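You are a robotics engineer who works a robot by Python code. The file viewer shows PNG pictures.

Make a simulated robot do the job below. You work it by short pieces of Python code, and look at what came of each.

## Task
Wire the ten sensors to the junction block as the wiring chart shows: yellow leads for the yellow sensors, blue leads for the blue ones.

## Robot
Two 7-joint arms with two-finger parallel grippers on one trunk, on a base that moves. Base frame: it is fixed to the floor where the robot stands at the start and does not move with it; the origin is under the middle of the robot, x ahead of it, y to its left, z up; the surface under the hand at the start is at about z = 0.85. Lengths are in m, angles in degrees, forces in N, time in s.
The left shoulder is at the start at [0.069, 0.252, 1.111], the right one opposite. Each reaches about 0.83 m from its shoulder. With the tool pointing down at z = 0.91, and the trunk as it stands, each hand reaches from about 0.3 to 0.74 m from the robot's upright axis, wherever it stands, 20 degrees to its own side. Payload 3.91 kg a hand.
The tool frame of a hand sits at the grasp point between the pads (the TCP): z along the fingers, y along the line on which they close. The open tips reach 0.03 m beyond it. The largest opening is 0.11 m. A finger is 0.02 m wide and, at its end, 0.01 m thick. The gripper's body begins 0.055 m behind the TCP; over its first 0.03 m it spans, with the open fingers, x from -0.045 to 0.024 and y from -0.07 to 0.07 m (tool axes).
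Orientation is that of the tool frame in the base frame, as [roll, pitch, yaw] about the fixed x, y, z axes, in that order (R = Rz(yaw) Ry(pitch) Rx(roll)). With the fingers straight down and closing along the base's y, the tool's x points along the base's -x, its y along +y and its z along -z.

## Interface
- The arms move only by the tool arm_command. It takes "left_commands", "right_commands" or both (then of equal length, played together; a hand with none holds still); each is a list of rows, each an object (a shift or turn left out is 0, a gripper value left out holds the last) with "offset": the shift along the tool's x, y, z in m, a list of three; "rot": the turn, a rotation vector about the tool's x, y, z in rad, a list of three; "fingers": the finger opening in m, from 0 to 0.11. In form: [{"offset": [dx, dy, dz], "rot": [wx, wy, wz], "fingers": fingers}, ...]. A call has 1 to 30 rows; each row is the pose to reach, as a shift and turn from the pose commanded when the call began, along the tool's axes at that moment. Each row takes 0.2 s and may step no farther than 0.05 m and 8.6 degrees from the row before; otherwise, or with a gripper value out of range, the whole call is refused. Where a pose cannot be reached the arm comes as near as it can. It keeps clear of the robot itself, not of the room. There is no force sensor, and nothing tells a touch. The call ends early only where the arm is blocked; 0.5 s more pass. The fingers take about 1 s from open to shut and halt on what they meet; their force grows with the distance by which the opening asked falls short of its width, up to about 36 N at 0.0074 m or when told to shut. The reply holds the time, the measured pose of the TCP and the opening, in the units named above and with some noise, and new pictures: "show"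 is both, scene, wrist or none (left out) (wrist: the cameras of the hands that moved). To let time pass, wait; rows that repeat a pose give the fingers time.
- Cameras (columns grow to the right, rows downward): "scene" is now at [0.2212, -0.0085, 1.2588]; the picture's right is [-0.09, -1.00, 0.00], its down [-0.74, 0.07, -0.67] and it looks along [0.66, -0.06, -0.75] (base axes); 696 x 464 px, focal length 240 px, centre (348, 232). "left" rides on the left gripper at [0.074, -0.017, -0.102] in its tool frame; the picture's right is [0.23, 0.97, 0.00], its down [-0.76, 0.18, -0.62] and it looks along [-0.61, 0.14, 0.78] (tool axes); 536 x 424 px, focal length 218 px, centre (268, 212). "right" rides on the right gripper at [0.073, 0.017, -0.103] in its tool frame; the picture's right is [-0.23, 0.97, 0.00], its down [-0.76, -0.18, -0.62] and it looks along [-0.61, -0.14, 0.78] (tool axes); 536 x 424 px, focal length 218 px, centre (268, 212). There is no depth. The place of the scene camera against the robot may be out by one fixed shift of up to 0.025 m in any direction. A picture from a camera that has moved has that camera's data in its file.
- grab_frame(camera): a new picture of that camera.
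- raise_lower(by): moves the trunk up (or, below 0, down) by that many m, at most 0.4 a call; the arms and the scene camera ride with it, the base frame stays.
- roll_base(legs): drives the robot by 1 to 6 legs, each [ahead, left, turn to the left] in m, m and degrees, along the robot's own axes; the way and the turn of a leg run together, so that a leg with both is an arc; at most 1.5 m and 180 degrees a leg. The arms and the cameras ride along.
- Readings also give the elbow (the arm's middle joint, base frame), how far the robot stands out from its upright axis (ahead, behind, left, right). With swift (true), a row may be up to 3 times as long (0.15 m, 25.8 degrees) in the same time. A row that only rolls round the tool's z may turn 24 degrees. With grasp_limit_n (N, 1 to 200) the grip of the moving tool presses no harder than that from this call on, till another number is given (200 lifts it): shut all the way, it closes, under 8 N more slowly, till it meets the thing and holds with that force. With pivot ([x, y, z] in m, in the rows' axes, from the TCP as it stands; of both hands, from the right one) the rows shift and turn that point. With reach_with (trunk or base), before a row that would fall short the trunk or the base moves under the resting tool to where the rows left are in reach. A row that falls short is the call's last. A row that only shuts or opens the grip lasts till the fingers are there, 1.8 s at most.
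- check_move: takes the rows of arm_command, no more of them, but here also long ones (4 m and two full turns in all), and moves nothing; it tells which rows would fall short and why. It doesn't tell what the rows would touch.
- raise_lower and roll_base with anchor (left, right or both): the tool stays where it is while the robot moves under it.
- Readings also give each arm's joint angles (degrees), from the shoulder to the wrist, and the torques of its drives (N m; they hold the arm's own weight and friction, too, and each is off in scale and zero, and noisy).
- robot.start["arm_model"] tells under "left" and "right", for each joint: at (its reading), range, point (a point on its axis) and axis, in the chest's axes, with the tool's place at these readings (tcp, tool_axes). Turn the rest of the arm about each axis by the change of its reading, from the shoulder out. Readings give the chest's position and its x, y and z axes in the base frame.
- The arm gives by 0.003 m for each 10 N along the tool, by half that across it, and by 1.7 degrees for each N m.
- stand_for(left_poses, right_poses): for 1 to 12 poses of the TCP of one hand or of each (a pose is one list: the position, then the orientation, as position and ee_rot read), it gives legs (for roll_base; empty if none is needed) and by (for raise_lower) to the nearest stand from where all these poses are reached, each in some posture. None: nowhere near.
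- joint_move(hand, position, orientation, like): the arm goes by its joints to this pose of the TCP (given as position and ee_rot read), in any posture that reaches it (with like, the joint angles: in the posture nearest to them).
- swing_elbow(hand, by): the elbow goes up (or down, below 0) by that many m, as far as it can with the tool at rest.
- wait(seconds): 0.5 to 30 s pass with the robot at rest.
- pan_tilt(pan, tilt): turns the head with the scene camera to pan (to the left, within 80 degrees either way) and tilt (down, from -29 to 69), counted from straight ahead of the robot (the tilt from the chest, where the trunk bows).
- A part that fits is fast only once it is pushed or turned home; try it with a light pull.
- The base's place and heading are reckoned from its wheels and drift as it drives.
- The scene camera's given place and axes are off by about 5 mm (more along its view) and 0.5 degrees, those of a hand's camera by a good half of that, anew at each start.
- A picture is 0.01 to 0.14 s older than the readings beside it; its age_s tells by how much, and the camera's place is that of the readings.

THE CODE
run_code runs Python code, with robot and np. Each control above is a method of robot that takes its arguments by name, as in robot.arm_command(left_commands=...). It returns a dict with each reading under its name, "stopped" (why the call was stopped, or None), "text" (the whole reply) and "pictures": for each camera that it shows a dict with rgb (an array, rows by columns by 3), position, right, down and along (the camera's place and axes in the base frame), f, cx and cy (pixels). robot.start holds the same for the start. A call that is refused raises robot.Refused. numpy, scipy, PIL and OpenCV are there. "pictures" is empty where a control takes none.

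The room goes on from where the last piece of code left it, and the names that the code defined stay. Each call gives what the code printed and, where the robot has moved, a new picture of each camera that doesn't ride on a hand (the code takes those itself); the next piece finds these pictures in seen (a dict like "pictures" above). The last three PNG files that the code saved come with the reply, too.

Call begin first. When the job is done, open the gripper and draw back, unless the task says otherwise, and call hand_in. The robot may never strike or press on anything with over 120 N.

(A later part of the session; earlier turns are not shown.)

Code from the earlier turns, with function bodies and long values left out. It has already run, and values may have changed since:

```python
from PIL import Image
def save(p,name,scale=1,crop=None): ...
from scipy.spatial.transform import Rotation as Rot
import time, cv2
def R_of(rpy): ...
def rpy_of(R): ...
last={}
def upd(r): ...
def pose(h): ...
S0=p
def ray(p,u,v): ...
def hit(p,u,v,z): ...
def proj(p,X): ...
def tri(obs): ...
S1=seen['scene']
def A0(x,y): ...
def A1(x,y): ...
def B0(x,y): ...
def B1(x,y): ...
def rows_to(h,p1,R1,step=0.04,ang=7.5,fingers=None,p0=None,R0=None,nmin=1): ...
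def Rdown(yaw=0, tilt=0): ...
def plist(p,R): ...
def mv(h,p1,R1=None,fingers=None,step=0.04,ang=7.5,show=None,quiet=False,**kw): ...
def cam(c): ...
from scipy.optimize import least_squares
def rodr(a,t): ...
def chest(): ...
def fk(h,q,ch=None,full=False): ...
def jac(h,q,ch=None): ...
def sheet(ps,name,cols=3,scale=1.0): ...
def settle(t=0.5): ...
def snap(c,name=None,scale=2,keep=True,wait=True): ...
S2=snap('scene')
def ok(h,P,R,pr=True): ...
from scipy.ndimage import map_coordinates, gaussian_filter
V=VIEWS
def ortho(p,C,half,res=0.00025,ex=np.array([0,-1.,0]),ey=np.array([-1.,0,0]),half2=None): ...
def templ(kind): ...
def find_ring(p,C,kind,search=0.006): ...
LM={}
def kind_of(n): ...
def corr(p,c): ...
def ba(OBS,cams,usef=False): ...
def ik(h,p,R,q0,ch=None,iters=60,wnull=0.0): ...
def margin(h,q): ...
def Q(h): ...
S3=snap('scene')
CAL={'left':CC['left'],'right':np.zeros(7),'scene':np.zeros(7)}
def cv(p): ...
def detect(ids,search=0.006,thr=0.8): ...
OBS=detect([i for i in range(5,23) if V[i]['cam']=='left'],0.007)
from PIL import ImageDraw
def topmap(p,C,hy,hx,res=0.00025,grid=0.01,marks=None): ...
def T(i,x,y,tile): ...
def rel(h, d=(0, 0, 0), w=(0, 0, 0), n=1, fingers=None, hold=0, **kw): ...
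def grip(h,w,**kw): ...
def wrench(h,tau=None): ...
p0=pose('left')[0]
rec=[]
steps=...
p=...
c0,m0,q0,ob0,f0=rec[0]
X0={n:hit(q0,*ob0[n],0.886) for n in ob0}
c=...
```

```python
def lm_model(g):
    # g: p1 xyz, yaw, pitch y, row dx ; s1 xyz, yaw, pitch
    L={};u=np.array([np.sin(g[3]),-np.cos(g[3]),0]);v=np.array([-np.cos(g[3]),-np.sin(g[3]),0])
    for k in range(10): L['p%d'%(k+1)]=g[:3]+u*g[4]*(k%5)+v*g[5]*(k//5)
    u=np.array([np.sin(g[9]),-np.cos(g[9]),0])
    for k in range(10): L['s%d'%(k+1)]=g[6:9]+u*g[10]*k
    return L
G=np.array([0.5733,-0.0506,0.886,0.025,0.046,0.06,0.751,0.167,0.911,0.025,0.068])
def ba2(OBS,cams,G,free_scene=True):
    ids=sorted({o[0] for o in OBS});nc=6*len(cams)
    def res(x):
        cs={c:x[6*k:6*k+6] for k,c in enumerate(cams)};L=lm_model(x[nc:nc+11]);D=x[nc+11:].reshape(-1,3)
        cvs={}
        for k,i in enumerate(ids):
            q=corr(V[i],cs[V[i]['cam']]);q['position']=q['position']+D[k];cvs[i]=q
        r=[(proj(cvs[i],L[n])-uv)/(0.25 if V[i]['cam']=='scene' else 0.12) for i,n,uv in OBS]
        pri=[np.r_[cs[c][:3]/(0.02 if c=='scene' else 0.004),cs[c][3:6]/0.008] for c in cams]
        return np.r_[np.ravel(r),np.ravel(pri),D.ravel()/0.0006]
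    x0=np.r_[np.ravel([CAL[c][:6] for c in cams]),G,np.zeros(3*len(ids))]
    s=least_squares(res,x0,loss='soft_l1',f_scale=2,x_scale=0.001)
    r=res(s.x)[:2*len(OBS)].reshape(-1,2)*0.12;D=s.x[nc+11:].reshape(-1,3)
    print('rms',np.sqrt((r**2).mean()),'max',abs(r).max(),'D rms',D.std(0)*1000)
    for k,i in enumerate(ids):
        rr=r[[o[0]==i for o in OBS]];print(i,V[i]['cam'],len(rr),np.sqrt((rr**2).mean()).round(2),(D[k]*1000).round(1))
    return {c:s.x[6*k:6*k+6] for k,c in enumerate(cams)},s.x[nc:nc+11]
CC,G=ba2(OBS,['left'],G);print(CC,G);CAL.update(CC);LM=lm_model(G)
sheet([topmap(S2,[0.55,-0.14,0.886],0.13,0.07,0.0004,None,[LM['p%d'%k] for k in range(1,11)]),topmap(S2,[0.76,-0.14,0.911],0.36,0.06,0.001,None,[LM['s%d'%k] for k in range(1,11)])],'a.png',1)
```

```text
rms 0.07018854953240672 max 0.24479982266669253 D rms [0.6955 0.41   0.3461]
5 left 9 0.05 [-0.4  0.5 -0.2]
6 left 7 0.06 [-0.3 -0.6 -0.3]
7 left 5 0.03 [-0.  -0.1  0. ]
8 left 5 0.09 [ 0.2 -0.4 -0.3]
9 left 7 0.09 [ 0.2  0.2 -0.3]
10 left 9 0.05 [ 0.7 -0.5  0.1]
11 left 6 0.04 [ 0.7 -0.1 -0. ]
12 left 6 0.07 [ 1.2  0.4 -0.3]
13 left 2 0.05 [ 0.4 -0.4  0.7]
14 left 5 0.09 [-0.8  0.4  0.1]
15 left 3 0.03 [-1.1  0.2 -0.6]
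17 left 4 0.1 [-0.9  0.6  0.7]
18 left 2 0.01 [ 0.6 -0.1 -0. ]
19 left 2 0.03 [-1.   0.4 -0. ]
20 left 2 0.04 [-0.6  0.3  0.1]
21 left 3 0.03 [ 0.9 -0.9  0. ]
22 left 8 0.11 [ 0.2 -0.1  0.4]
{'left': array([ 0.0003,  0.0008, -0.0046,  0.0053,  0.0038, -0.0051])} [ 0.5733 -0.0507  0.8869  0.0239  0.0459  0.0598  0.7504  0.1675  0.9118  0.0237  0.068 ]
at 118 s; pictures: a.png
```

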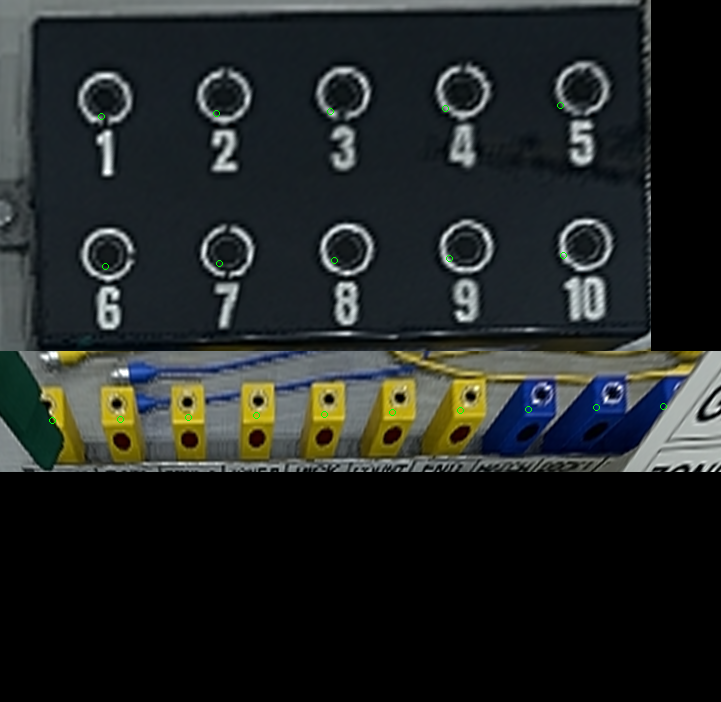

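```python
CAL['scene']=np.zeros(6);CAL['right']=np.zeros(6)
ob=[]
for S in (S2,S3):
    for n in LM:
        f=find_ring(S,LM[n],kind_of(n),0.02 if n[0]=='s' else 0.012)
        if f and f[2]>(0.85 if kind_of(n)=='yellow' else 0.55): ob.append((S['id'],n,f[1]))
print([(o[0],o[1]) for o in ob])
def fitcam(ob,c0,pw=0.02):
    def res(c): return np.r_[np.ravel([(proj(corr(V[i],c),LM[n])-uv)/0.25 for i,n,uv in ob]),c[:3]/pw,c[3:]/0.009]
    s=least_squares(res,c0,loss='soft_l1',x_scale=0.001);print(np.abs(s.fun[:-6]*0.25).mean(),np.abs(s.fun[:-6]*0.25).max());return s.x
CAL['scene']=fitcam(ob,np.zeros(6));print(CAL)
def overlay(p,pts,name,scale=4,crop=None,lines=()):
    q=cv(p);im=Image.fromarray(np.asarray(p['rgb']).astype(np.uint8))
    if crop is None: crop=(0,0,im.width,im.height)
    im=im.crop(crop);im=im.resize((int(im.width*scale),int(im.height*scale)),Image.BICUBIC);d=ImageDraw.Draw(im)
    f=lambda X:tuple((proj(q,X)-crop[:2])*scale)
    for X in pts: u,v=f(X);d.ellipse([u-3,v-3,u+3,v+3],outline=(255,0,0))
    for L in lines: d.line([f(X) for X in L],fill=(255,0,255))
    if name: im.save(name)
    return np.array(im)
tp,tR=S3['tool']['left'];W=lambda a:tp+tR@np.array(a)
lines=[]
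for y in(-0.055,):
    lines+=[[W([-.01,y,-.05]),W([-.01,y,.03]),W([.01,y,.03]),W([.01,y,-.05])]]
lines+=[[W([-.045,0,-.085]),W([-.045,0,-.055]),W([.024,0,-.055]),W([.024,0,-.085])],[W([0,0,-.25]),W([0,0,.03])]]
lines+=[[W([-.045,y,-.085]),W([-.045,y,-.055]),W([.024,y,-.055]),W([.024,y,-.085])] for y in (-0.07,)]
overlay(S3,[W([.074,-.017,-.102]),W([0,0,-.19]),W([0,0,-.135])],'a.png',5,(0,0,270,220),lines)
```

```text
[(4, 'p1'), (4, 'p2'), (4, 'p3'), (4, 'p4'), (4, 'p5'), (4, 'p6'), (4, 'p7'), (4, 'p8'), (4, 'p9'), (4, 'p10'), (4, 's2'), (4, 's3'), (4, 's4'), (4, 's5'), (4, 's6'), (4, 's7'), (4, 's8'), (4, 's9'), (16, 'p1'), (16, 'p2'), (16, 'p3'), (16, 'p4'), (16, 'p5'), (16, 'p6'), (16, 'p7'), (16, 'p8'), (16, 'p9'), (16, 'p10'), (16, 's1'), (16, 's2'), (16, 's3'), (16, 's4'), (16, 's5'), (16, 's6'), (16, 's7'), (16, 's8'), (16, 's9')]
0.03727414754833207 0.12609133854749643
{'left': array([ 0.0003,  0.0008, -0.0046,  0.0053,  0.0038, -0.0051]), 'right': array([0., 0., 0., 0., 0., 0.]), 'scene': array([ 0.0025,  0.0097,  0.0099,  0.001 , -0.0045, -0.0014])}
at 118 s; pictures: a.png
```

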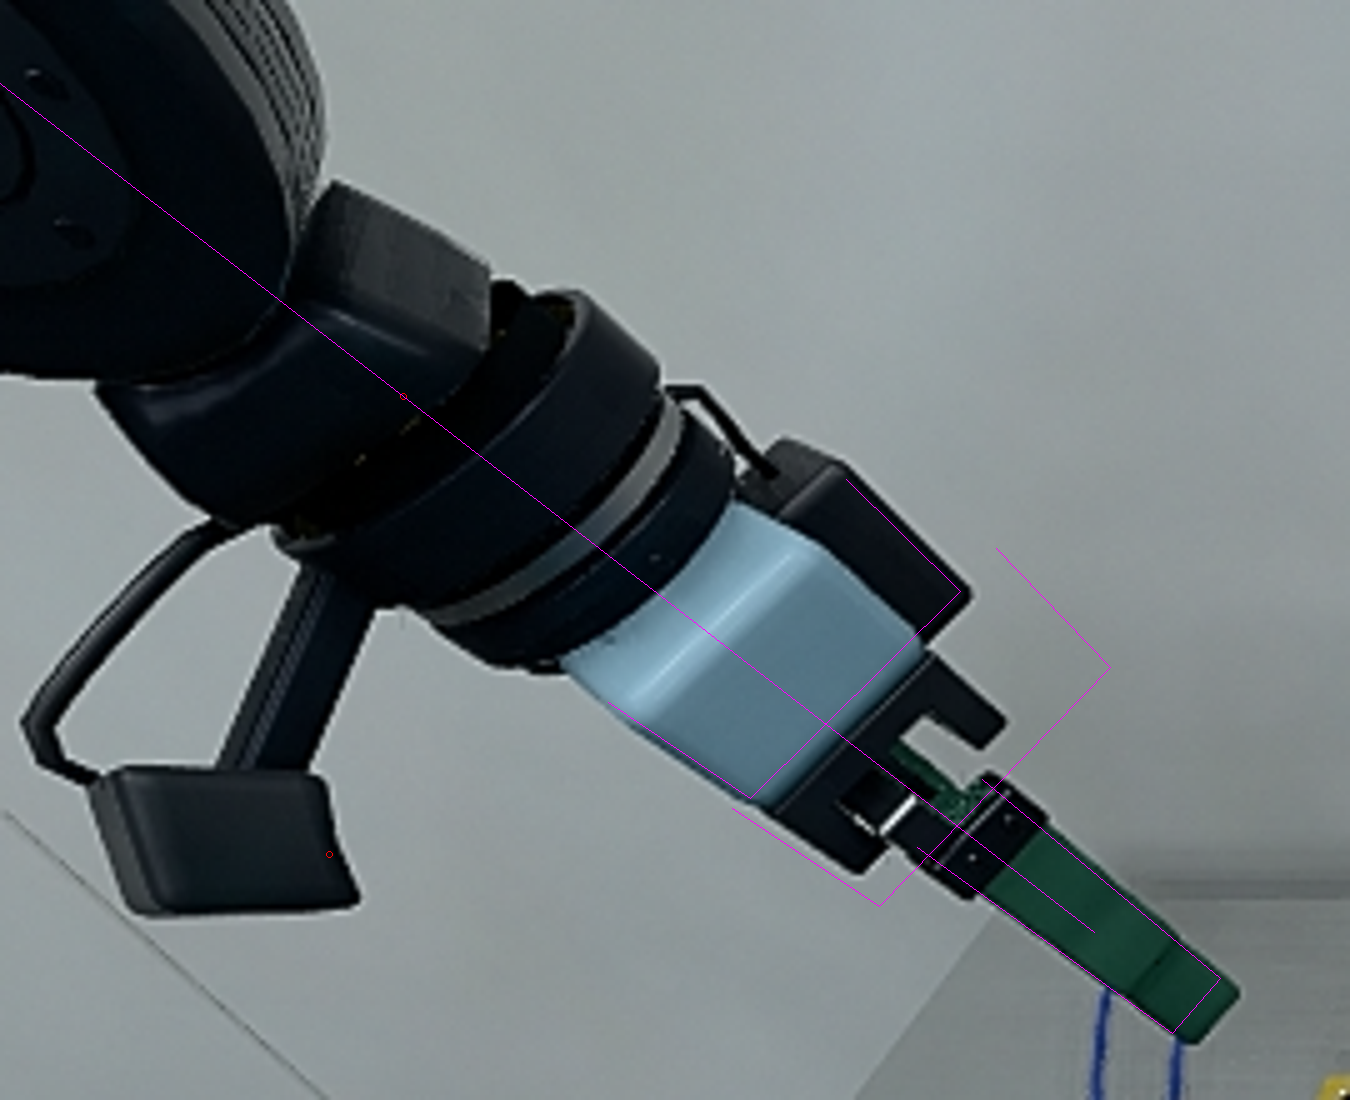

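```python
mv('left',[0.6,0.1,1.15],Rdown(-60,30))
P_=[0.36,-0.50,1.15]
if ok('right',P_,Rdown(110,10)): mv('right',P_,Rdown(110,10))
a=snap('right');TR=[(last['trunk travel left (down, up)'][0],np.array(last['chest position'])-[last['robot x, y, heading'][0],0,0],np.degrees(np.arcsin(-last['chest axes'][0][2])),last['stands out'])]
ps=[a]
for by in(-0.06,-0.06):
    r=upd(robot.raise_lower(by=by));print(r['stopped'],last['left_position'],last['right_position'],last['left_elbow'])
    TR.append((last['trunk travel left (down, up)'][0],np.array(last['chest position'])-[last['robot x, y, heading'][0],0,0],np.degrees(np.arcsin(-last['chest axes'][0][2])),last['stands out']))
    ps.append(snap('right'))
print(*TR,sep='\n')
sheet(ps,'a.png',2,1.5)
```

```text
left at [0.5982 0.1013 1.1483] err mm [-1.8  1.3 -1.7] deg 0.4 w 0.0133 stopped: None
right at [ 0.3588 -0.4997  1.1507] err mm [-1.2  0.3  0.7] deg 0.4 w 0.11 stopped: None
None [0.598, 0.1023, 1.0891] [0.3588, -0.4992, 1.0904] [0.5094, 0.4252, 1.0631]
None [0.5975, 0.1014, 1.0295] [0.3596, -0.4996, 1.0314] [0.5303, 0.4075, 0.9795]
(-0.375, array([ 0.0517, -0.0007,  1.1186]), np.float64(29.00592088964245), [0.497, 0.3, 0.529, 0.616])
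(-0.315, array([ 0.062 , -0.0006,  1.0639]), np.float64(32.88127347560842), [0.497, 0.314, 0.502, 0.616])
(-0.255, array([ 0.0718, -0.0007,  1.0052]), np.float64(36.00812702107185), [0.496, 0.321, 0.484, 0.616])
at 127 s; pictures: scene, a.png
```

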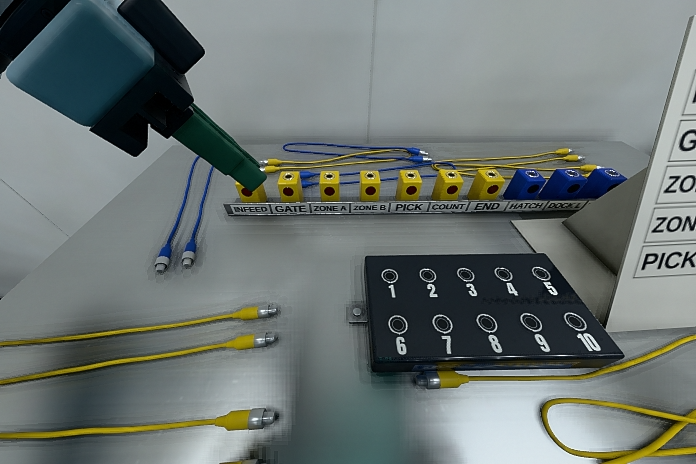

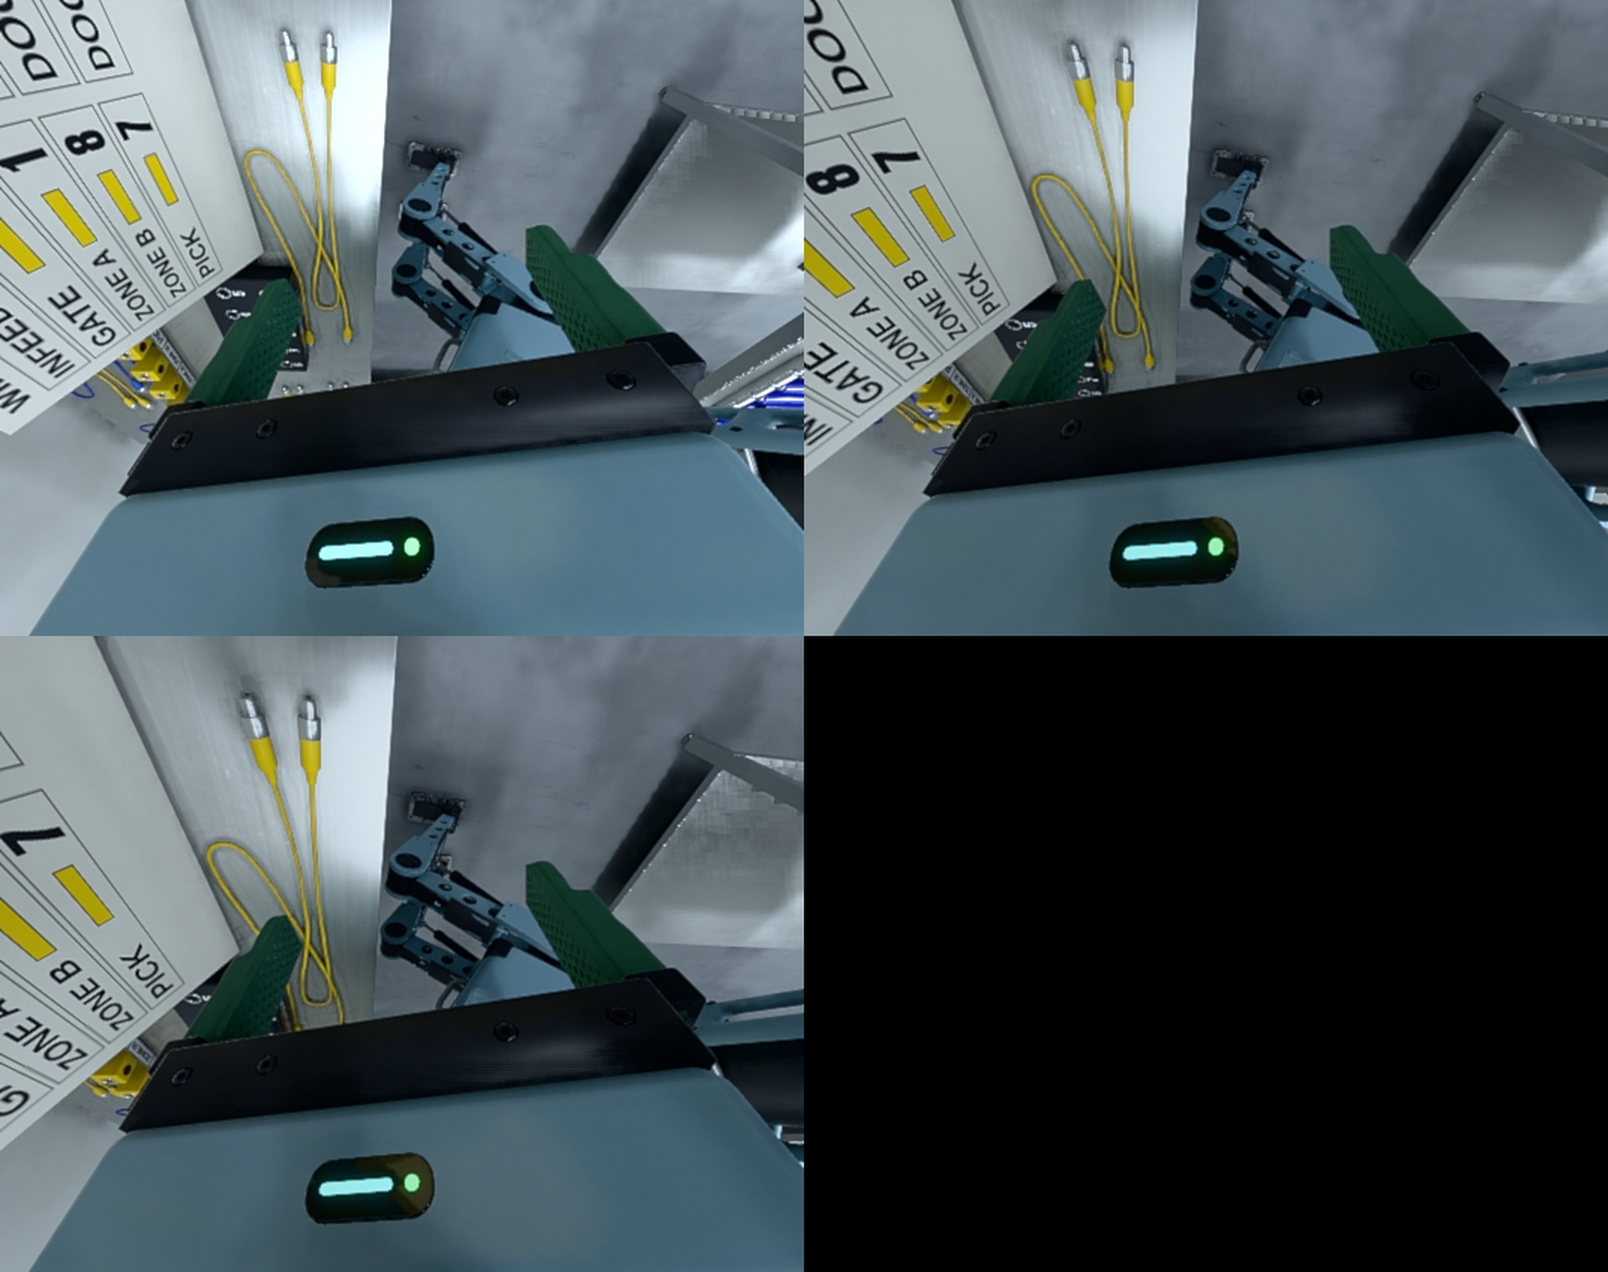

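```python
r=upd(robot.raise_lower(by=0.12));print(r['stopped'],last['chest position'])
print('handle',tri([(V[3],920/2,275/2),(a,440/1.5,367/1.5)]))
print('knee R',tri([(V[3],712/2,205/2),(a,400/1.5,222/1.5)]))
c2=cv(S2)
print('chart TL',tri([(cv(S2),564,146.5),(corr(S0,CAL['scene']),483,78.2),(corr(S1,CAL['scene']),439,135.7)]))
print('chart BL',tri([(cv(S2),529,342),(corr(S0,CAL['scene']),468.7,240.5),(corr(S1,CAL['scene']),435,247.5)]))
print('chart TR',tri([(corr(S0,CAL['scene']),689,68),(corr(S1,CAL['scene']),590.7,124.5)]))
print('chart BR',hit(corr(S0,CAL['scene']),642.2,219.5,.85))
print('foot',hit(c2,475,253,.853),'strut',hit(c2,514,254,.853))
print('table back',hit(c2,200,179,.85),hit(c2,480,176.5,.85))
S4=snap('scene')
Image.fromarray(topmap(S4,[0.72,0.0,0.857],0.62,0.38,0.0008,0.05)).save('a.png')
```

```text
None [0.1981, -0.0009, 1.1207]
handle (array([ 0.2541, -0.1797,  0.9648]), [array([ 2.8, -1.3]), array([-1.5, -0.4])])
knee R (array([ 0.2968, -0.1704,  0.5568]), [array([ 0.9, -0.6]), array([-0.8, -0.2])])
chart TL (array([ 0.6713, -0.281 ,  1.1138]), [array([-0.2,  0.4]), array([ 0. , -0.1]), array([ 0. , -0.1])])
chart BL (array([ 0.5207, -0.2908,  0.8575]), [array([-0.7, -0. ]), array([ 0.7, -0.2]), array([-0.2,  0.1])])
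chart TR (array([ 0.7018, -0.7034,  1.1111]), [array([0.2, 0.2]), array([-0.1, -0.2])])
chart BR [ 0.553  -0.7196  0.85  ]
foot [ 0.711  -0.2769  0.853 ] strut [ 0.7086 -0.3607  0.853 ]
table back [1.0083 0.4605 0.85  ] [ 1.025  -0.4091  0.85  ]
at 129 s; pictures: scene, a.png
```

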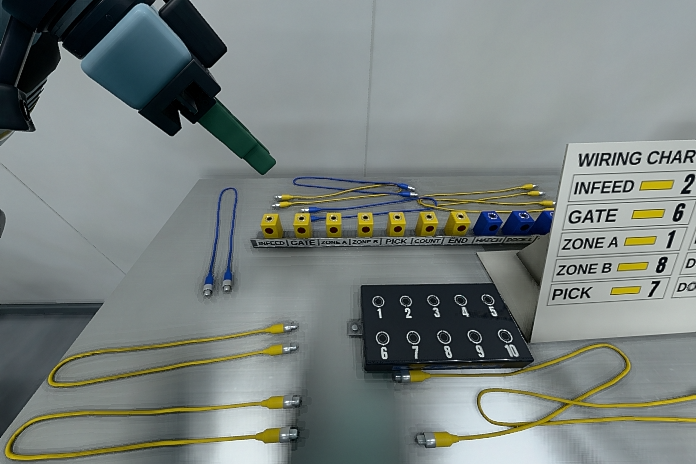

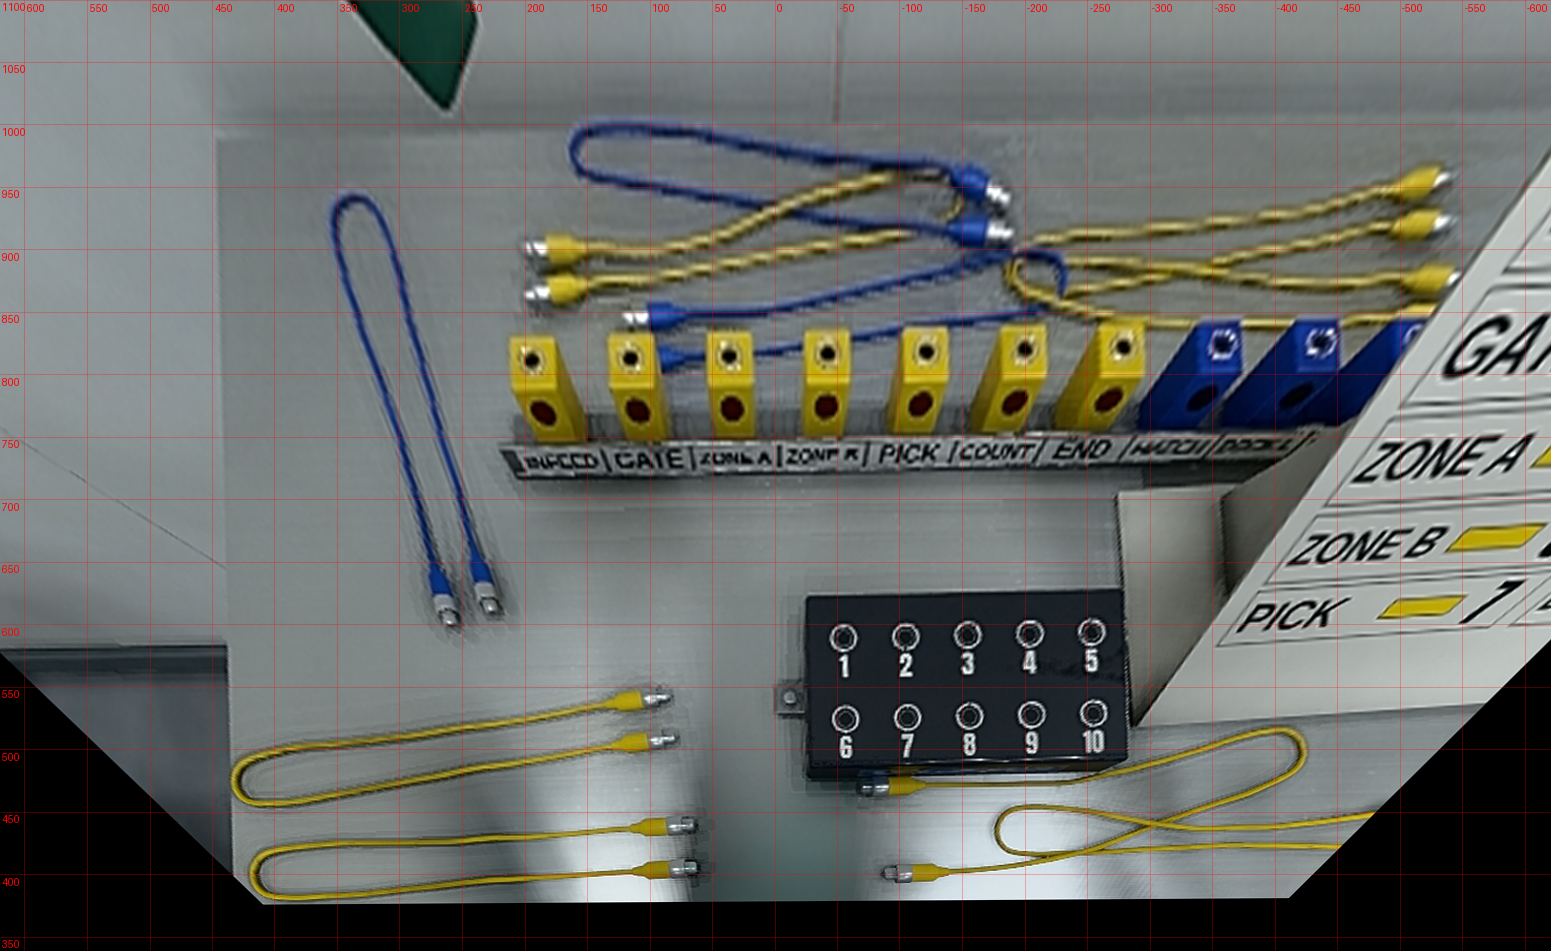

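```python
def Rz(a): return Rot.from_euler('z',a,degrees=True).as_matrix()
def box(c,half,R=np.eye(3)): return (np.array(c,float),np.array(half,float),np.array(R,float))
BL=np.array([0.52,-0.289,0.85]);TL=np.array([0.672,-0.279,1.116]);BR=np.array([0.551,-0.716,0.85])
e1=(BR-BL)/np.linalg.norm(BR-BL);e2=TL-BL;e2=e2-e1*(e2@e1);hh=np.linalg.norm(e2);e2/=hh;e3=np.cross(e1,e2)
ENV={'chart':box((TL+BR)/2,[0.216,hh/2,0.005],np.stack([e1,e2,e3],1)),
 'table':box([0.685,-0.3,0.8],[0.335,0.75,0.05],Rz(1.36)),'wall':box([1.13,0,1.2],[0.1,2,1.2],Rz(1.36)),
 'block':box([0.543,-0.143,0.868],[0.064,0.117,0.019],Rz(1.36)),'sensors':box([0.755,-0.1385,0.881],[0.022,0.325,0.031],Rz(1.36)),
 'strut':box([0.655,-0.37,0.95],[0.04,0.012,0.13],np.eye(3))}
def sdf(b,X):
    d=np.abs((X-b[0])@b[2])-b[1];return np.linalg.norm(np.maximum(d,0),axis=1)+np.minimum(d.max(1),0)
def hand_spheres(h,w=0.03):
    s=-1 if h=='left' else 1
    L=[[0,0,-0.19,0.056],[0,0,-0.15,0.045],[0,0,-0.12,0.043],[0.085,s*0.02,-0.113,0.03],[0.085,s*0.02,-0.135,0.02]]
    L+=[[0,y,z,0.026] for y in(-0.042,-0.02,0,0.02,0.042) for z in(-0.075,-0.09)]
    L+=[[-0.03,y,z,0.017] for y in(-0.015,0.015) for z in(-0.068,-0.085)]
    L+=[[0,sg*(w/2+0.008),z,0.012] for sg in(-1,1) for z in(-0.04,-0.02,0.0)]
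    return np.array(L)
def spheres(h,q,ch=None,w=0.03):
    p,R,P,A=fk(h,q,ch,True);H=hand_spheres(h,w)
    X=[p+H[:,:3]@R.T];r=[H[:,3]];tag=['hand']*len(H)
    t=np.array([0,.15,.3,.45,.6,.7,.8]);X.append(P[3]+(P[5]-P[3])*t[:,None]);r.append([.07,.062,.05,.056,.062,.063,.058]);tag+=['fore']*7
    t=np.linspace(0,.85,5);X.append(P[1]+(P[3]-P[1])*t[:,None]);r.append([.07]*5);tag+=['upper']*5
    return np.vstack(X),np.concatenate(r),tag
def clearance(h,q,ch=None,w=0.03,skip=(),only=None):
    X,r,tag=spheres(h,q,ch,w);best=(9,'','')
    for n,b in ENV.items():
        if n in skip or(only and n not in only): continue
        d=sdf(b,X)-r;i=int(np.argmin(d))
        if d[i]<best[0]: best=(round(float(d[i]),4),n,tag[i])
    return best
TRK=np.array([[0.13,-0.0075,1.2537,9.6],[0,0.0512,1.12,29.0],[-0.06,0.062,1.0639,32.9],[-0.12,0.0718,1.0052,36.0]])[::-1]
def chest_at(bx,by,bh,tr=0):
    x,z,pt=[np.interp(tr,TRK[:,0],TRK[:,k]) for k in(1,2,3)]
    return np.array([bx,by,0])+Rz(bh)@[x,0,z],Rz(bh)@Rot.from_euler('y',pt,degrees=True).as_matrix()
def selfclear(h,q,ch=None):
    cp,cR=ch if ch is not None else chest();X,r,tag=spheres(h,q,ch);k=np.array([t!='upper' for t in tag])
    b=box(cp+cR@[0,0,-0.12],[0.13,0.16,0.22],cR);d1=(sdf(b,X[k])-r[k]).min()
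    d2=(np.linalg.norm(X[k]-(cp+cR@[0.0,0,0.22]),axis=1)-0.13-r[k]).min()
    return min(d1,d2)
ALPHA=30.
def Rpick(yaw,e=None):
    # plug tip points along heading yaw; fingers e degrees above the bench; camera on top
    e=ALPHA if e is None else e
    return Rdown(yaw+180,-(90-e))
def Rins(yaw,a=None): return Rdown(yaw,ALPHA if a is None else a)
print(Rpick(-90),Rins(-90))
SEEDL=[np.array([125.4,22.8,-97.7,113.5,93.7,-82.9,-0.2]),np.array([120.6,3.8,-81.1,60.4,101.9,-66.6,-26.0])]
GP=np.array([-0.004,0,0.024]) # grip point in tool
out=[]
t0=time.time()
for yaw in(-60,-80,-100,-120):
  R=Rins(yaw);Pt=LM['s10']+[0,0,0.022]-R@GP
  for bh in(0,-20,-40,-60):
    for bx in(0.15,0.2,0.25):
      for by in(-0.4,-0.3,-0.2,-0.1,0):
        for tr in(0,0.06,0.13):
            ch=chest_at(bx,by,bh,tr);q,o=ik('left',Pt,R,SEEDL[1],ch,30)
            if o: out.append((clearance('left',q,ch,only=['chart','strut','wall'])[0],yaw,bx,by,bh,tr,round(selfclear('left',q,ch),3),round(margin('left',q)),q.round()))
out.sort(key=lambda o:-o[0])
for o in out[:25]: print(o)
print(time.time()-t0,len(out))
```

```text
[[-0.    -1.    -0.   ]
 [-0.5    0.    -0.866]
 [ 0.866  0.    -0.5  ]] [[-0.     1.     0.   ]
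 [ 0.866  0.    -0.5  ]
 [-0.5    0.    -0.866]]
(0.034, -120, 0.2, -0.3, -20, 0, np.float64(0.209), 38, array([114.,  27., -80.,  77., 107., -77., -52.]))
(0.034, -120, 0.25, -0.2, -20, 0, np.float64(0.168), 36, array([115.,  13., -82.,  72., 105., -73., -44.]))
(0.034, -120, 0.15, -0.3, -40, 0, np.float64(0.296), 39, array([112.,  59., -79.,  90., 110., -76., -52.]))
(0.034, -120, 0.2, -0.4, -40, 0.06, np.float64(0.31), 41, array([ 99.,  74., -86., 103., 110., -66., -57.]))
(0.034, -120, 0.2, -0.4, -40, 0.13, np.float64(0.318), 52, array([ 85.,  66., -93.,  92., 111., -58., -65.]))
(0.034, -120, 0.2, -0.2, -40, 0, np.float64(0.258), 43, array([114.,  45., -81.,  88., 105., -72., -40.]))
(0.034, -120, 0.25, -0.4, -40, 0.06, np.float64(0.278), 29, array([100.,  77., -88., 115., 107., -62., -49.]))
(0.034, -120, 0.25, -0.4, -40, 0.13, np.float64(0.299), 40, array([ 86.,  70., -96., 104., 106., -53., -56.]))
(0.034, -120, 0.25, -0.3, -40, 0.06, np.float64(0.267), 39, array([101.,  60., -88., 105., 103., -61., -40.]))
(0.034, -120, 0.25, -0.2, -40, 0.13, np.float64(0.25), 55, array([ 86.,  37., -92.,  78., 104., -56., -47.]))
(0.034, -120, 0.25, -0.1, -40, 0, np.float64(0.213), 46, array([115.,  29., -83.,  79., 102., -69., -33.]))
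(0.034, -120, 0.25, -0.1, -40, 0.06, np.float64(0.215), 48, array([102.,  25., -86.,  69., 103., -64., -41.]))
(0.034, -120, 0.25, 0, -40, 0, np.float64(0.152), 31, array([116.,   8., -82.,  47., 103., -72., -44.]))
(0.034, -120, 0.15, -0.3, -60, 0, np.float64(0.349), 38, array([112.,  95., -83., 106., 114., -71., -53.]))
(0.034, -120, 0.15, -0.2, -60, 0.06, np.float64(0.333), 53, array([100.,  74., -87.,  90., 110., -62., -51.]))
(0.034, -120, 0.15, -0.2, -60, 0.13, np.float64(0.317), 50, array([ 85.,  66., -93.,  78., 114., -55., -59.]))
(0.034, -120, 0.15, -0.1, -60, 0, np.float64(0.306), 44, array([113.,  62., -81.,  82., 107., -71., -43.]))
(0.034, -120, 0.2, -0.4, -60, 0.06, np.float64(0.337), 27, array([104., 109., -96., 117., 113., -62., -61.]))
(0.034, -120, 0.2, -0.3, -60, 0, np.float64(0.306), 27, array([113.,  98., -84., 117., 112., -68., -45.]))
(0.034, -120, 0.2, -0.3, -60, 0.06, np.float64(0.328), 32, array([102.,  93., -92., 112., 109., -58., -49.]))
(0.034, -120, 0.2, -0.3, -60, 0.13, np.float64(0.339), 42, array([  88.,   84., -101.,  102.,  110.,  -48.,  -55.]))
(0.034, -120, 0.2, -0.2, -60, 0, np.float64(0.303), 36, array([113.,  81., -83., 108., 107., -67., -36.]))
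(0.034, -120, 0.2, -0.1, -60, 0.06, np.float64(0.301), 54, array([101.,  59., -87.,  85., 104., -61., -39.]))
(0.034, -120, 0.2, 0, -60, 0, np.float64(0.261), 45, array([115.,  46., -82.,  72., 103., -70., -37.]))
(0.034, -120, 0.25, -0.3, -60, 0.06, np.float64(0.288), 22, array([103.,  94., -94., 122., 103., -56., -39.]))
11.835045337677002 526
at 129 s; pictures: none, as the robot has not moved
```

```python
def follow(h,wps,q,ch=None,w=0.03,verbose=True,skip=()):
    p0,R0=fk(h,q,ch);res=[]
    for p1,R1 in wps:
        p1=np.array(p1,float);wv=Rot.from_matrix(R0.T@R1).as_rotvec()
        n=max(1,int(np.linalg.norm(p1-p0)/0.03),int(np.degrees(np.linalg.norm(wv))/8));mc=(9,);mm=999;ms=9;good=True
        for i in range(1,n+1):
            q,o=ik(h,p0+(p1-p0)*i/n,R0@Rot.from_rotvec(wv*i/n).as_matrix(),q,ch,25);good&=o
            mc=min(mc,clearance(h,q,ch,w,skip));mm=min(mm,margin(h,q));ms=min(ms,selfclear(h,q,ch))
        res.append((good,mc,round(mm),round(float(ms),3),q.round()))
        if verbose: print(p1.round(3),*res[-1])
        p0,R0=p1,R1
    return q,res
print(Q('left'))
for base in [(0.146,0,0),(0.2,0,-40)]:
  ch=chest_at(*base)
  for hd in(-120,-90,-60,-30,0):
    print('base',base,'heading',hd)
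    q0,o=ik('left',[0.62,0.12,1.0],Rdown(0,0),np.array([127.7,27.9,-104.0,103.3,105.1,-81.6,72.2]),ch)
    wps=[([0.62,0.12,0.98],Rdown(y,0)) for y in ((hd+180)/2,hd+180)]+[([0.64,0.12,0.875],Rpick(hd))]
    q,res=follow('left',wps,q0,ch,verbose=False);print('  flipped',[r[0] for r in res],res[-1][1:])
    q0=q0+[0,0,0,0,-180,0,-180];q0[5]*=-1
    q,res=follow('left',wps,q0,ch,verbose=False);print('  unflip ',[r[0] for r in res],res[-1][1:])
    wps=[([0.62,0.12,0.98],Rdown(y,0)) for y in ((hd-180)/2,hd-180)]+[([0.64,0.12,0.875],Rpick(hd))]
    q0=q0+[0,0,0,0,180,0,180];q0[5]*=-1
    q,res=follow('left',wps,q0,ch,verbose=False);print('  flip neg',[r[0] for r in res],res[-1][1:])
```

```text
[ 111.7   29.9  -41.1  114.7   91.  -105.6   20.8]
base (0.146, 0, 0) heading -120
  flipped [True, True, True] ((-0.0128, 'sensors', 'hand'), 22, 0.179, array([104.,  40., -91.,  81., 142., -74.,  85.]))
  unflip  [True, True, True] ((-0.0128, 'sensors', 'hand'), 34, 0.179, array([104.,  40., -91.,  81., -38.,  74., -95.]))
  flip neg [True, False, False] ((-0.0129, 'sensors', 'hand'), 1, 0.071, array([ 123.,   35., -122.,   81.,  -14.,   66., -110.]))
base (0.146, 0, 0) heading -90
  flipped [True, True, True] ((0.0131, 'table', 'hand'), 13, 0.171, array([100.,  53., -90., 102., 133., -41., 108.]))
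  unflip  [True, True, True] ((0.0131, 'table', 'hand'), 31, 0.171, array([100.,  53., -90., 102., -47.,  41., -71.]))
  flip neg [True, False, False] ((0.0131, 'table', 'hand'), 1, 0.124, array([ 132.,   44., -134.,  102.,    2.,   31., -110.]))
base (0.146, 0, 0) heading -60
  flipped [True, True, False] ((0.013, 'table', 'hand'), 1, 0.144, array([ 132.,   50., -134.,  120.,  154.,    9.,  111.]))
  unflip  [True, True, True] ((0.013, 'table', 'hand'), 22, 0.158, array([ 110.,   57., -106.,  120., -131.,   14.,   27.]))
  flip neg [True, True, True] ((0.013, 'table', 'hand'), 1, 0.162, array([  94.,   58.,  -87.,  120.,   62.,  -21., -171.]))
base (0.146, 0, 0) heading -30
  flipped [True, False, False] ((0.0934, 'sensors', 'hand'), 1, 0.16, array([ 169.,   43., -146.,  122.,  132.,  -12.,  171.]))
  unflip  [True, True, True] ((-0.0405, 'table', 'fore'), 1, 0.125, array([  53.,   41.,  -45.,  131., -163.,   60.,   36.]))
  flip neg [True, True, True] ((0.013, 'table', 'hand'), 12, 0.133, array([  96.,   52.,  -94.,  131.,    7.,  -53., -105.]))
base (0.146, 0, 0) heading 0
  flipped [True, False, False] ((0.1026, 'sensors', 'hand'), 1, 0.118, array([ 169.,   26., -146.,  126.,  163.,   15.,  171.]))
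  unflip  [True, True, True] ((0.0131, 'table', 'hand'), 4, 0.091, array([ 137.,   17., -140.,  130., -160.,   83.,  138.]))
  flip neg [True, True, True] ((0.013, 'table', 'hand'), 13, 0.11, array([ 115.,   32., -115.,  130.,   11.,  -91.,  -68.]))
base (0.2, 0, -40) heading -120
  flipped [False, False, False] ((-0.0129, 'sensors', 'hand'), 1, 0.159, array([ 159.,  132., -134.,  123.,  121.,  -83.,   99.]))
  unflip  [False, False, False] ((-0.0129, 'sensors', 'hand'), 1, 0.159, array([ 159.,  132., -134.,  123.,  -59.,   83.,  -81.]))
  flip neg [False, False, False] ((-0.0128, 'sensors', 'hand'), 1, 0.116, array([   8.,  126.,  -48.,  123.,   25.,   54., -165.]))
base (0.2, 0, -40) heading -90
  flipped [False, False, False] ((0.013, 'table', 'hand'), 1, 0.194, array([ 113.,  128., -119.,  136.,  141.,  -34.,   88.]))
  unflip  [False, False, False] ((0.013, 'table', 'hand'), 1, 0.194, array([ 147.,  145., -128.,  136.,  -68.,   60.,  -67.]))
  flip neg [False, False, False] ((0.013, 'table', 'hand'), 1, 0.163, array([  41.,  121.,  -78.,  136.,   43.,   35., -171.]))
base (0.2, 0, -40) heading -60
  flipped [False, False, False] ((0.0006, 'table', 'hand'), 1, 0.187, array([ 115.,  136., -131.,  143.,  133.,   -8.,   99.]))
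  unflip  [False, False, False] ((0.0005, 'table', 'hand'), 1, 0.189, array([ 130.,  146., -133.,  143.,  -78.,   22.,  -52.]))
  flip neg [False, False, False] ((0.0006, 'table', 'hand'), 1, 0.189, array([ 104.,  130., -127.,  143.,   45.,    7., -171.]))
base (0.2, 0, -40) heading -30
  flipped [False, False, False] ((-0.0451, 'table', 'hand'), 1, 0.185, array([ -7., 104., -53., 143., 113.,  81., 142.]))
  unflip  [False, False, False] ((-0.0294, 'table', 'hand'), 1, 0.193, array([ 133.,  146., -144.,  143., -163.,   13.,   36.]))
  flip neg [False, False, False] ((-0.0324, 'table', 'hand'), 1, 0.193, array([ 129.,  146., -146.,  143.,  -21.,  -11., -108.]))
base (0.2, 0, -40) heading 0
  flipped [False, False, False] ((-0.0656, 'table', 'hand'), 1, 0.118, array([-65., 119.,  17., 143., 163., 114., 151.]))
  unflip  [False, False, False] ((-0.0602, 'table', 'hand'), 1, 0.105, array([ 118.,   53., -146.,  143., -163.,  114.,  152.]))
  flip neg [False, False, False] ((-0.0668, 'table', 'hand'), 1, 0.105, array([  98.,   69., -146.,  143.,  -28., -114.,  -40.]))
at 129 s; pictures: none, as the robot has not moved
```

```python
ZT=0.8498
CMD={}
def resync():
    for h in('left','right'): CMD[h]=pose(h)
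resync()
def run_rows(h,poses,fingers=None,contact=False,**kw):
    p0,R0=CMD[h];rows=[]
    for k,(p,R) in enumerate(poses):
        r={'offset':[float(x) for x in R0.T@(p-p0)],'rot':[float(x) for x in Rot.from_matrix(R0.T@R).as_rotvec()]}
        if fingers is not None: r['fingers']=float(fingers)
        rows.append(r)
    r=upd(robot.arm_command(**{h+'_commands':rows},**kw))
    p,R=poses[-1];pm,Rm=pose(h);e=pm-p;ew=Rot.from_matrix(Rm@R.T).as_rotvec()
    bad=r['stopped'] or 'short' in r['text']
    if bad or (not contact and (np.linalg.norm(e)>0.006 or np.degrees(np.linalg.norm(ew))>2)):
        print('!!',h,'off by',(e*1000).round(1),np.degrees(ew).round(1),r['stopped'],[l for l in r['text'].split('\n') if 'short' in l or 'block' in l]);CMD[h]=(pm,Rm);r['bad']=True
    elif contact: CMD[h]=(p,R)
    else: CMD[h]=(p+0.2*e,Rot.from_rotvec(0.15*ew).as_matrix()@R)
    return r
def interp(p0,R0,p1,R1,step,ang,piv=None):
    piv=np.zeros(3) if piv is None else np.array(piv)
    w=Rot.from_matrix(R0.T@R1).as_rotvec();a0=p0+R0@piv;a1=np.array(p1)+R1@piv
    n=max(1,int(np.ceil((np.linalg.norm(a1-a0)+np.linalg.norm(w)*np.linalg.norm(piv))/step)),int(np.ceil(np.degrees(np.linalg.norm(w))/ang)))
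    out=[]
    for i in range(1,n+1):
        R=R0@Rot.from_rotvec(w*i/n).as_matrix();out.append((a0+(a1-a0)*i/n-R@piv,R))
    return out
class Stop(Exception): pass
def go(h,*wps,step=0.035,ang=7.5,fingers=None,piv=None,contact=False,minc=0.008,skip=(),quiet=True,check=True,chunk=10,**kw):
    p0,R0=CMD[h];path=[]
    for p1,R1 in wps:
        if R1 is None: R1=R0
        if p1 is None: p1=p0
        path+=interp(p0,R0,np.array(p1,float),R1,step,ang,piv);p0,R0=np.array(p1,float),R1
    while path:
        seg=path[:chunk];path=path[chunk:]
        if check:
            q=Q(h);c0=clearance(h,q,None,last[h+'_grip_width'],skip)[0]
            for p,R in seg:
                q,o=ik(h,p,R,q,None,25);c=clearance(h,q,None,last[h+'_grip_width'],skip)
                if o and c[0]<minc and c[0]<c0-0.001: raise Stop('clearance %s at %s q %s'%(c,p.round(3),q.round()))
            pc,Rc=CMD[h]
            t=robot.check_move(**{h+'_commands':[{'offset':[float(x) for x in Rc.T@(p-pc)],'rot':[float(x) for x in Rot.from_matrix(Rc.T@R).as_rotvec()]} for p,R in seg]})['text']
            if 'every row' not in t: raise Stop(t)
        r=run_rows(h,seg,fingers,contact,**kw)
        if r.get('bad'): raise Stop('move ended off')
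    if not quiet: print(h,pose(h)[0],'q',Q(h).round(),'clear',clearance(h,Q(h),None,last[h+'_grip_width']))
    return r
def nudge(h,d,contact=False,step=0.01,**kw):
    p,R=CMD[h];return go(h,(p+np.array(d,float),R),step=step,contact=contact,check=False,**kw)
# plug model: (s0,s1,r0,r1,label) label 1 = coloured
PLUG=[(0,0.0015,0.0033,0.0045,0),(0.0015,0.009,0.0045,0.0045,0),(0.009,0.021,0.00725,0.00725,0),(0.021,0.039,0.007,0.007,1),(0.039,0.043,0.007,0.0045,1),(0.043,0.051,0.0045,0.003,1)]
ANG=np.linspace(0,2*np.pi,28,endpoint=False)
def plug_polys(q,tip,d):
    d=d/np.linalg.norm(d);a=np.cross(d,[0.3,0.5,0.81]);a/=np.linalg.norm(a);b=np.cross(d,a);circ=np.cos(ANG)[:,None]*a+np.sin(ANG)[:,None]*b
    sc=(tip-q['position'])@d;out=[]
    for s0,s1,r0,r1,l in sorted(PLUG,key=lambda g:-abs((g[0]+g[1])/2-sc)):
        uv=proj(q,np.vstack([tip-d*s0+circ*r0,tip-d*s1+circ*r1]));out.append((cv2.convexHull(uv.astype(np.float32))[:,0],l))
    return out
def render(q,tip,d,bx,vals=(0,1),SS=6,blur=0.8):
    x0,y0,x1,y1=bx;im=np.zeros(((y1-y0)*SS,(x1-x0)*SS),np.uint8)
    for uv,l in plug_polys(q,tip,d):
        cv2.fillConvexPoly(im,np.round((((uv-[x0,y0])*SS)-0.5)*16).astype(np.int32),int(255*vals[l]),cv2.LINE_8,4)
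    return gaussian_filter(cv2.resize(im.astype(np.float32)/255,(x1-x0,y1-y0),interpolation=cv2.INTER_AREA),blur)
def colour(p,col):
    a=np.asarray(p['rgb']).astype(np.float32);R,Gn,B=a[...,0],a[...,1],a[...,2]
    if col=='y': return np.clip((np.minimum(R,Gn*1.05)-B)/(np.maximum(R,Gn)+12)/0.72,0,1)
    return np.clip(((B-np.maximum(R,Gn))/(B+10)-0.08)/0.42,0,1)
def hv(hd): return np.array([np.cos(np.radians(hd)),np.sin(np.radians(hd)),0])
def fit_plug(p,tip,hd,col,z=None,search=0.012,dh=20,show=None):
    from scipy.optimize import minimize
    q=cv(p);z=ZT+0.0072 if z is None else z;mid=np.array([tip[0],tip[1],z])-hv(hd)*0.03
    # coarse: template search in the top-down map
    res=0.0005;half=round((0.03+search)/res)*res;qq=dict(q);qq['rgb']=(colour(p,col)*255).astype(np.uint8)
    O=ortho(qq,mid,half,res).astype(np.float32)/255;best=(-9,)
    a=np.arange(-60,61)*res;X=-a[:,None]+0*a;Y=-a[None,:]+0*a[:,None]
    for h in np.arange(hd-dh,hd+dh+1,4.0):
        d=hv(h);s=0.03-(X*d[0]+Y*d[1]);r=abs(-X*d[1]+Y*d[0])
        t=((s>0.021)&(r<np.interp(s,[0.039,0.043,0.051,0.0511],[0.007,0.0045,0.003,0.002]))).astype(np.float32);m=((r<0.012)&(s>0.008)&(s<0.056)).astype(np.float32)
        sc=cv2.matchTemplate(O,(2*t-1)*m,cv2.TM_CCORR)/(t*m).sum();j,i=np.unravel_index(np.argmax(sc),sc.shape)
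        if sc[j,i]>best[0]: best=(sc[j,i],h,mid+np.array([-(j-(sc.shape[0]-1)/2)*res,-(i-(sc.shape[1]-1)/2)*res,0]))
    _,h0,m0=best
    uv=np.vstack([u for u,l in plug_polys(q,m0+hv(h0)*0.03,hv(h0))]);H,Wd=p['rgb'].shape[:2]
    bx=(max(0,int(uv[:,0].min()-7)),max(0,int(uv[:,1].min()-7)),min(Wd,int(uv[:,0].max()+8)),min(H,int(uv[:,1].max()+8)))
    C=colour(p,col)[bx[1]:bx[3],bx[0]:bx[2]];wm=render(q,m0+hv(h0)*0.03,hv(h0),bx,(1,1),blur=2.5)>0.04
    rgb=np.asarray(p['rgb']).astype(np.float32)[bx[1]:bx[3],bx[0]:bx[2]]
    green=(rgb[...,1]>1.6*rgb[...,0]+4)&(rgb[...,1]>1.1*rgb[...,2]);wm&=~(cv2.dilate(green.astype(np.uint8),np.ones((3,3)))>0)
    def f(x):
        h=h0+x[2];return ((render(q,m0+[x[0]/1e3,x[1]/1e3,0]+hv(h)*0.03,hv(h),bx)-C)**2)[wm].mean()
    s=minimize(f,np.zeros(3),method='Nelder-Mead',options=dict(initial_simplex=np.vstack([np.zeros(3),np.diag([1,1,3.])]),xatol=0.03,fatol=1e-6,maxfev=250))
    h=h0+s.x[2];T_=m0+[s.x[0]/1e3,s.x[1]/1e3,0]+hv(h)*0.03
    if show is not None: show.append(drawplug(p,T_,hv(h)))
    return T_,h,round(float(best[0]),2),round(float(np.sqrt(s.fun)),3)
def drawplug(p,tip,d,size=45,scale=4,marks=()):
    q=cv(p);c=proj(q,tip-d*0.02);crop=(int(c[0]-size),int(c[1]-size),int(c[0]+size),int(c[1]+size))
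    im=Image.fromarray(np.asarray(p['rgb']).astype(np.uint8)).crop(crop).resize((2*size*scale,)*2,Image.BICUBIC);dr=ImageDraw.Draw(im)
    polys=[(uv-crop[:2])*scale for uv,l in plug_polys(q,tip,d)];M=np.zeros((2*size*scale,)*2,np.uint8)
    for (uv,l),P_ in zip(plug_polys(q,tip,d),polys): cv2.fillConvexPoly(M,np.round(P_-0.5).astype(np.int32),100+100*l)
    a=np.array(im);a[cv2.Canny(M,20,40)>0]=(255,0,0)
    for X in marks:
        u,v=(proj(q,X)-crop[:2])*scale;cv2.circle(a,(int(u),int(v)),3,(0,255,0),1)
    return a
sh=[]
for i in(25,26,27): print(i,fit_plug(V[i],[0.609,0.228],-165,'b',show=sh))
for i in(23,24): print(i,fit_plug(V[i],[0.545,0.083],-82,'y',show=sh))
print(fit_plug(S4,[0.609,0.228],-165,'b',show=sh))
sheet(sh,'a.png',3)
```

```text
25 (array([0.6099, 0.2274, 0.857 ]), np.float64(-163.55272745682336), 0.86, 0.126)
26 (array([0.6117, 0.2263, 0.857 ]), np.float64(-162.2178448265782), 0.75, 0.184)
27 (array([0.6111, 0.2274, 0.857 ]), np.float64(-163.75682121908144), 0.77, 0.137)
23 (array([0.5451, 0.0847, 0.857 ]), np.float64(-81.28654097996787), 0.86, 0.093)
24 (array([0.5447, 0.0837, 0.857 ]), np.float64(-80.97480053385989), 0.8, 0.137)
(array([0.6102, 0.2274, 0.857 ]), np.float64(-165.14041487713504), 0.75, 0.152)
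at 129 s; pictures: a.png
```

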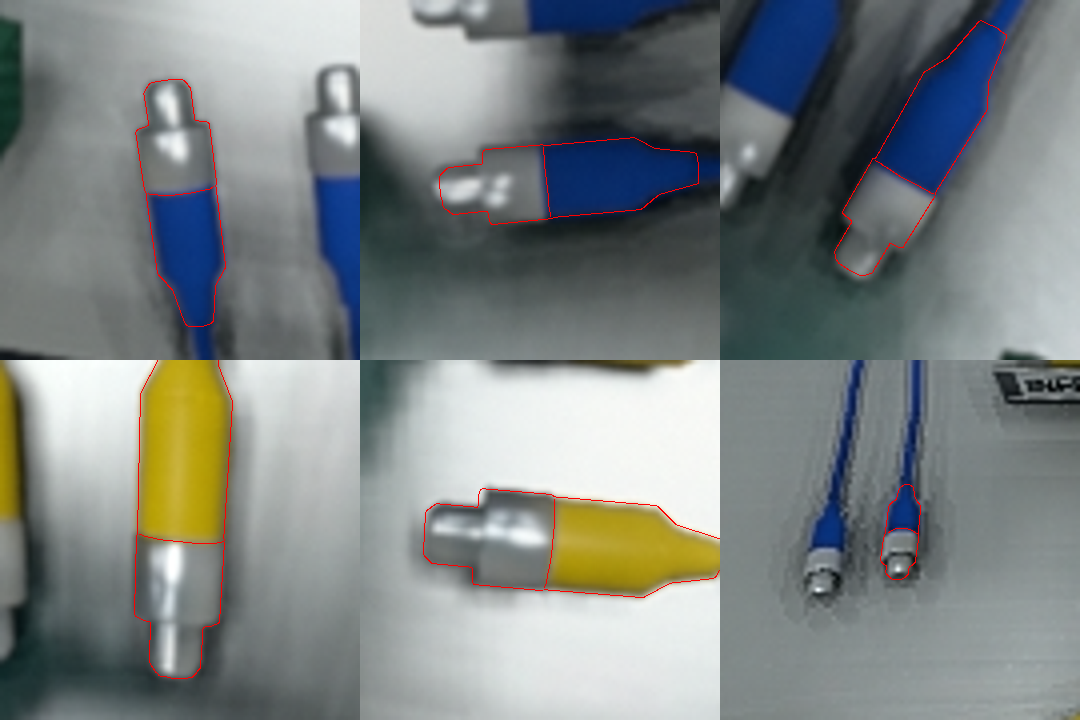

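```python
CORNER=np.array([-0.01,0,0.03])
def pickpose(tip,hd,e,h=0.0,ds=0.0):
    R=Rpick(hd,e);sc=0.0275+(e-30)/60*0.013+ds
    c=np.array([tip[0],tip[1],ZT+h])-hv(hd)*sc
    return c-R@CORNER,R
tip,hd=np.array([0.611,0.227]),-163.5
p,R=pickpose(tip,hd,88,0.03)
go('left',(p+[0,0,0.1],R),fingers=0.026)
go('left',(p,R),quiet=False)
sh=[];v=snap('left');tip,hd,s1_,s2_=fit_plug(v,tip,hd,'b',show=sh);print(tip,hd,s1_,s2_)
go('left',pickpose(tip,hd,88,0.016),pickpose(tip,hd,88,0.002),step=0.008,skip=['table'],quiet=False)
v=snap('left');print(fit_plug(v,tip,hd,'b',show=sh))
grip('left',0.0)
v=snap('left');print(fit_plug(v,tip,hd,'b',show=sh))
sheet(sh,'a.png',3)
```

```text
left [0.6389 0.2333 0.9095] q [112.  48. -82. 107.  88. -94.  75.] clear (0.0476, 'table', 'hand')
[0.6095 0.2266 0.857 ] -163.88356238251393 0.85 0.117
left [0.6397 0.2337 0.8832] q [109.  48. -83. 106.  85. -92.  74.] clear (0.0199, 'table', 'hand')
(array([0.6095, 0.2263, 0.857 ]), np.float64(-164.60262529932604), 0.83, 0.125)
left width 0.0137
(array([0.6089, 0.2257, 0.857 ]), np.float64(-164.79211262574464), 0.8, 0.133)
at 136 s; pictures: scene, a.png
```

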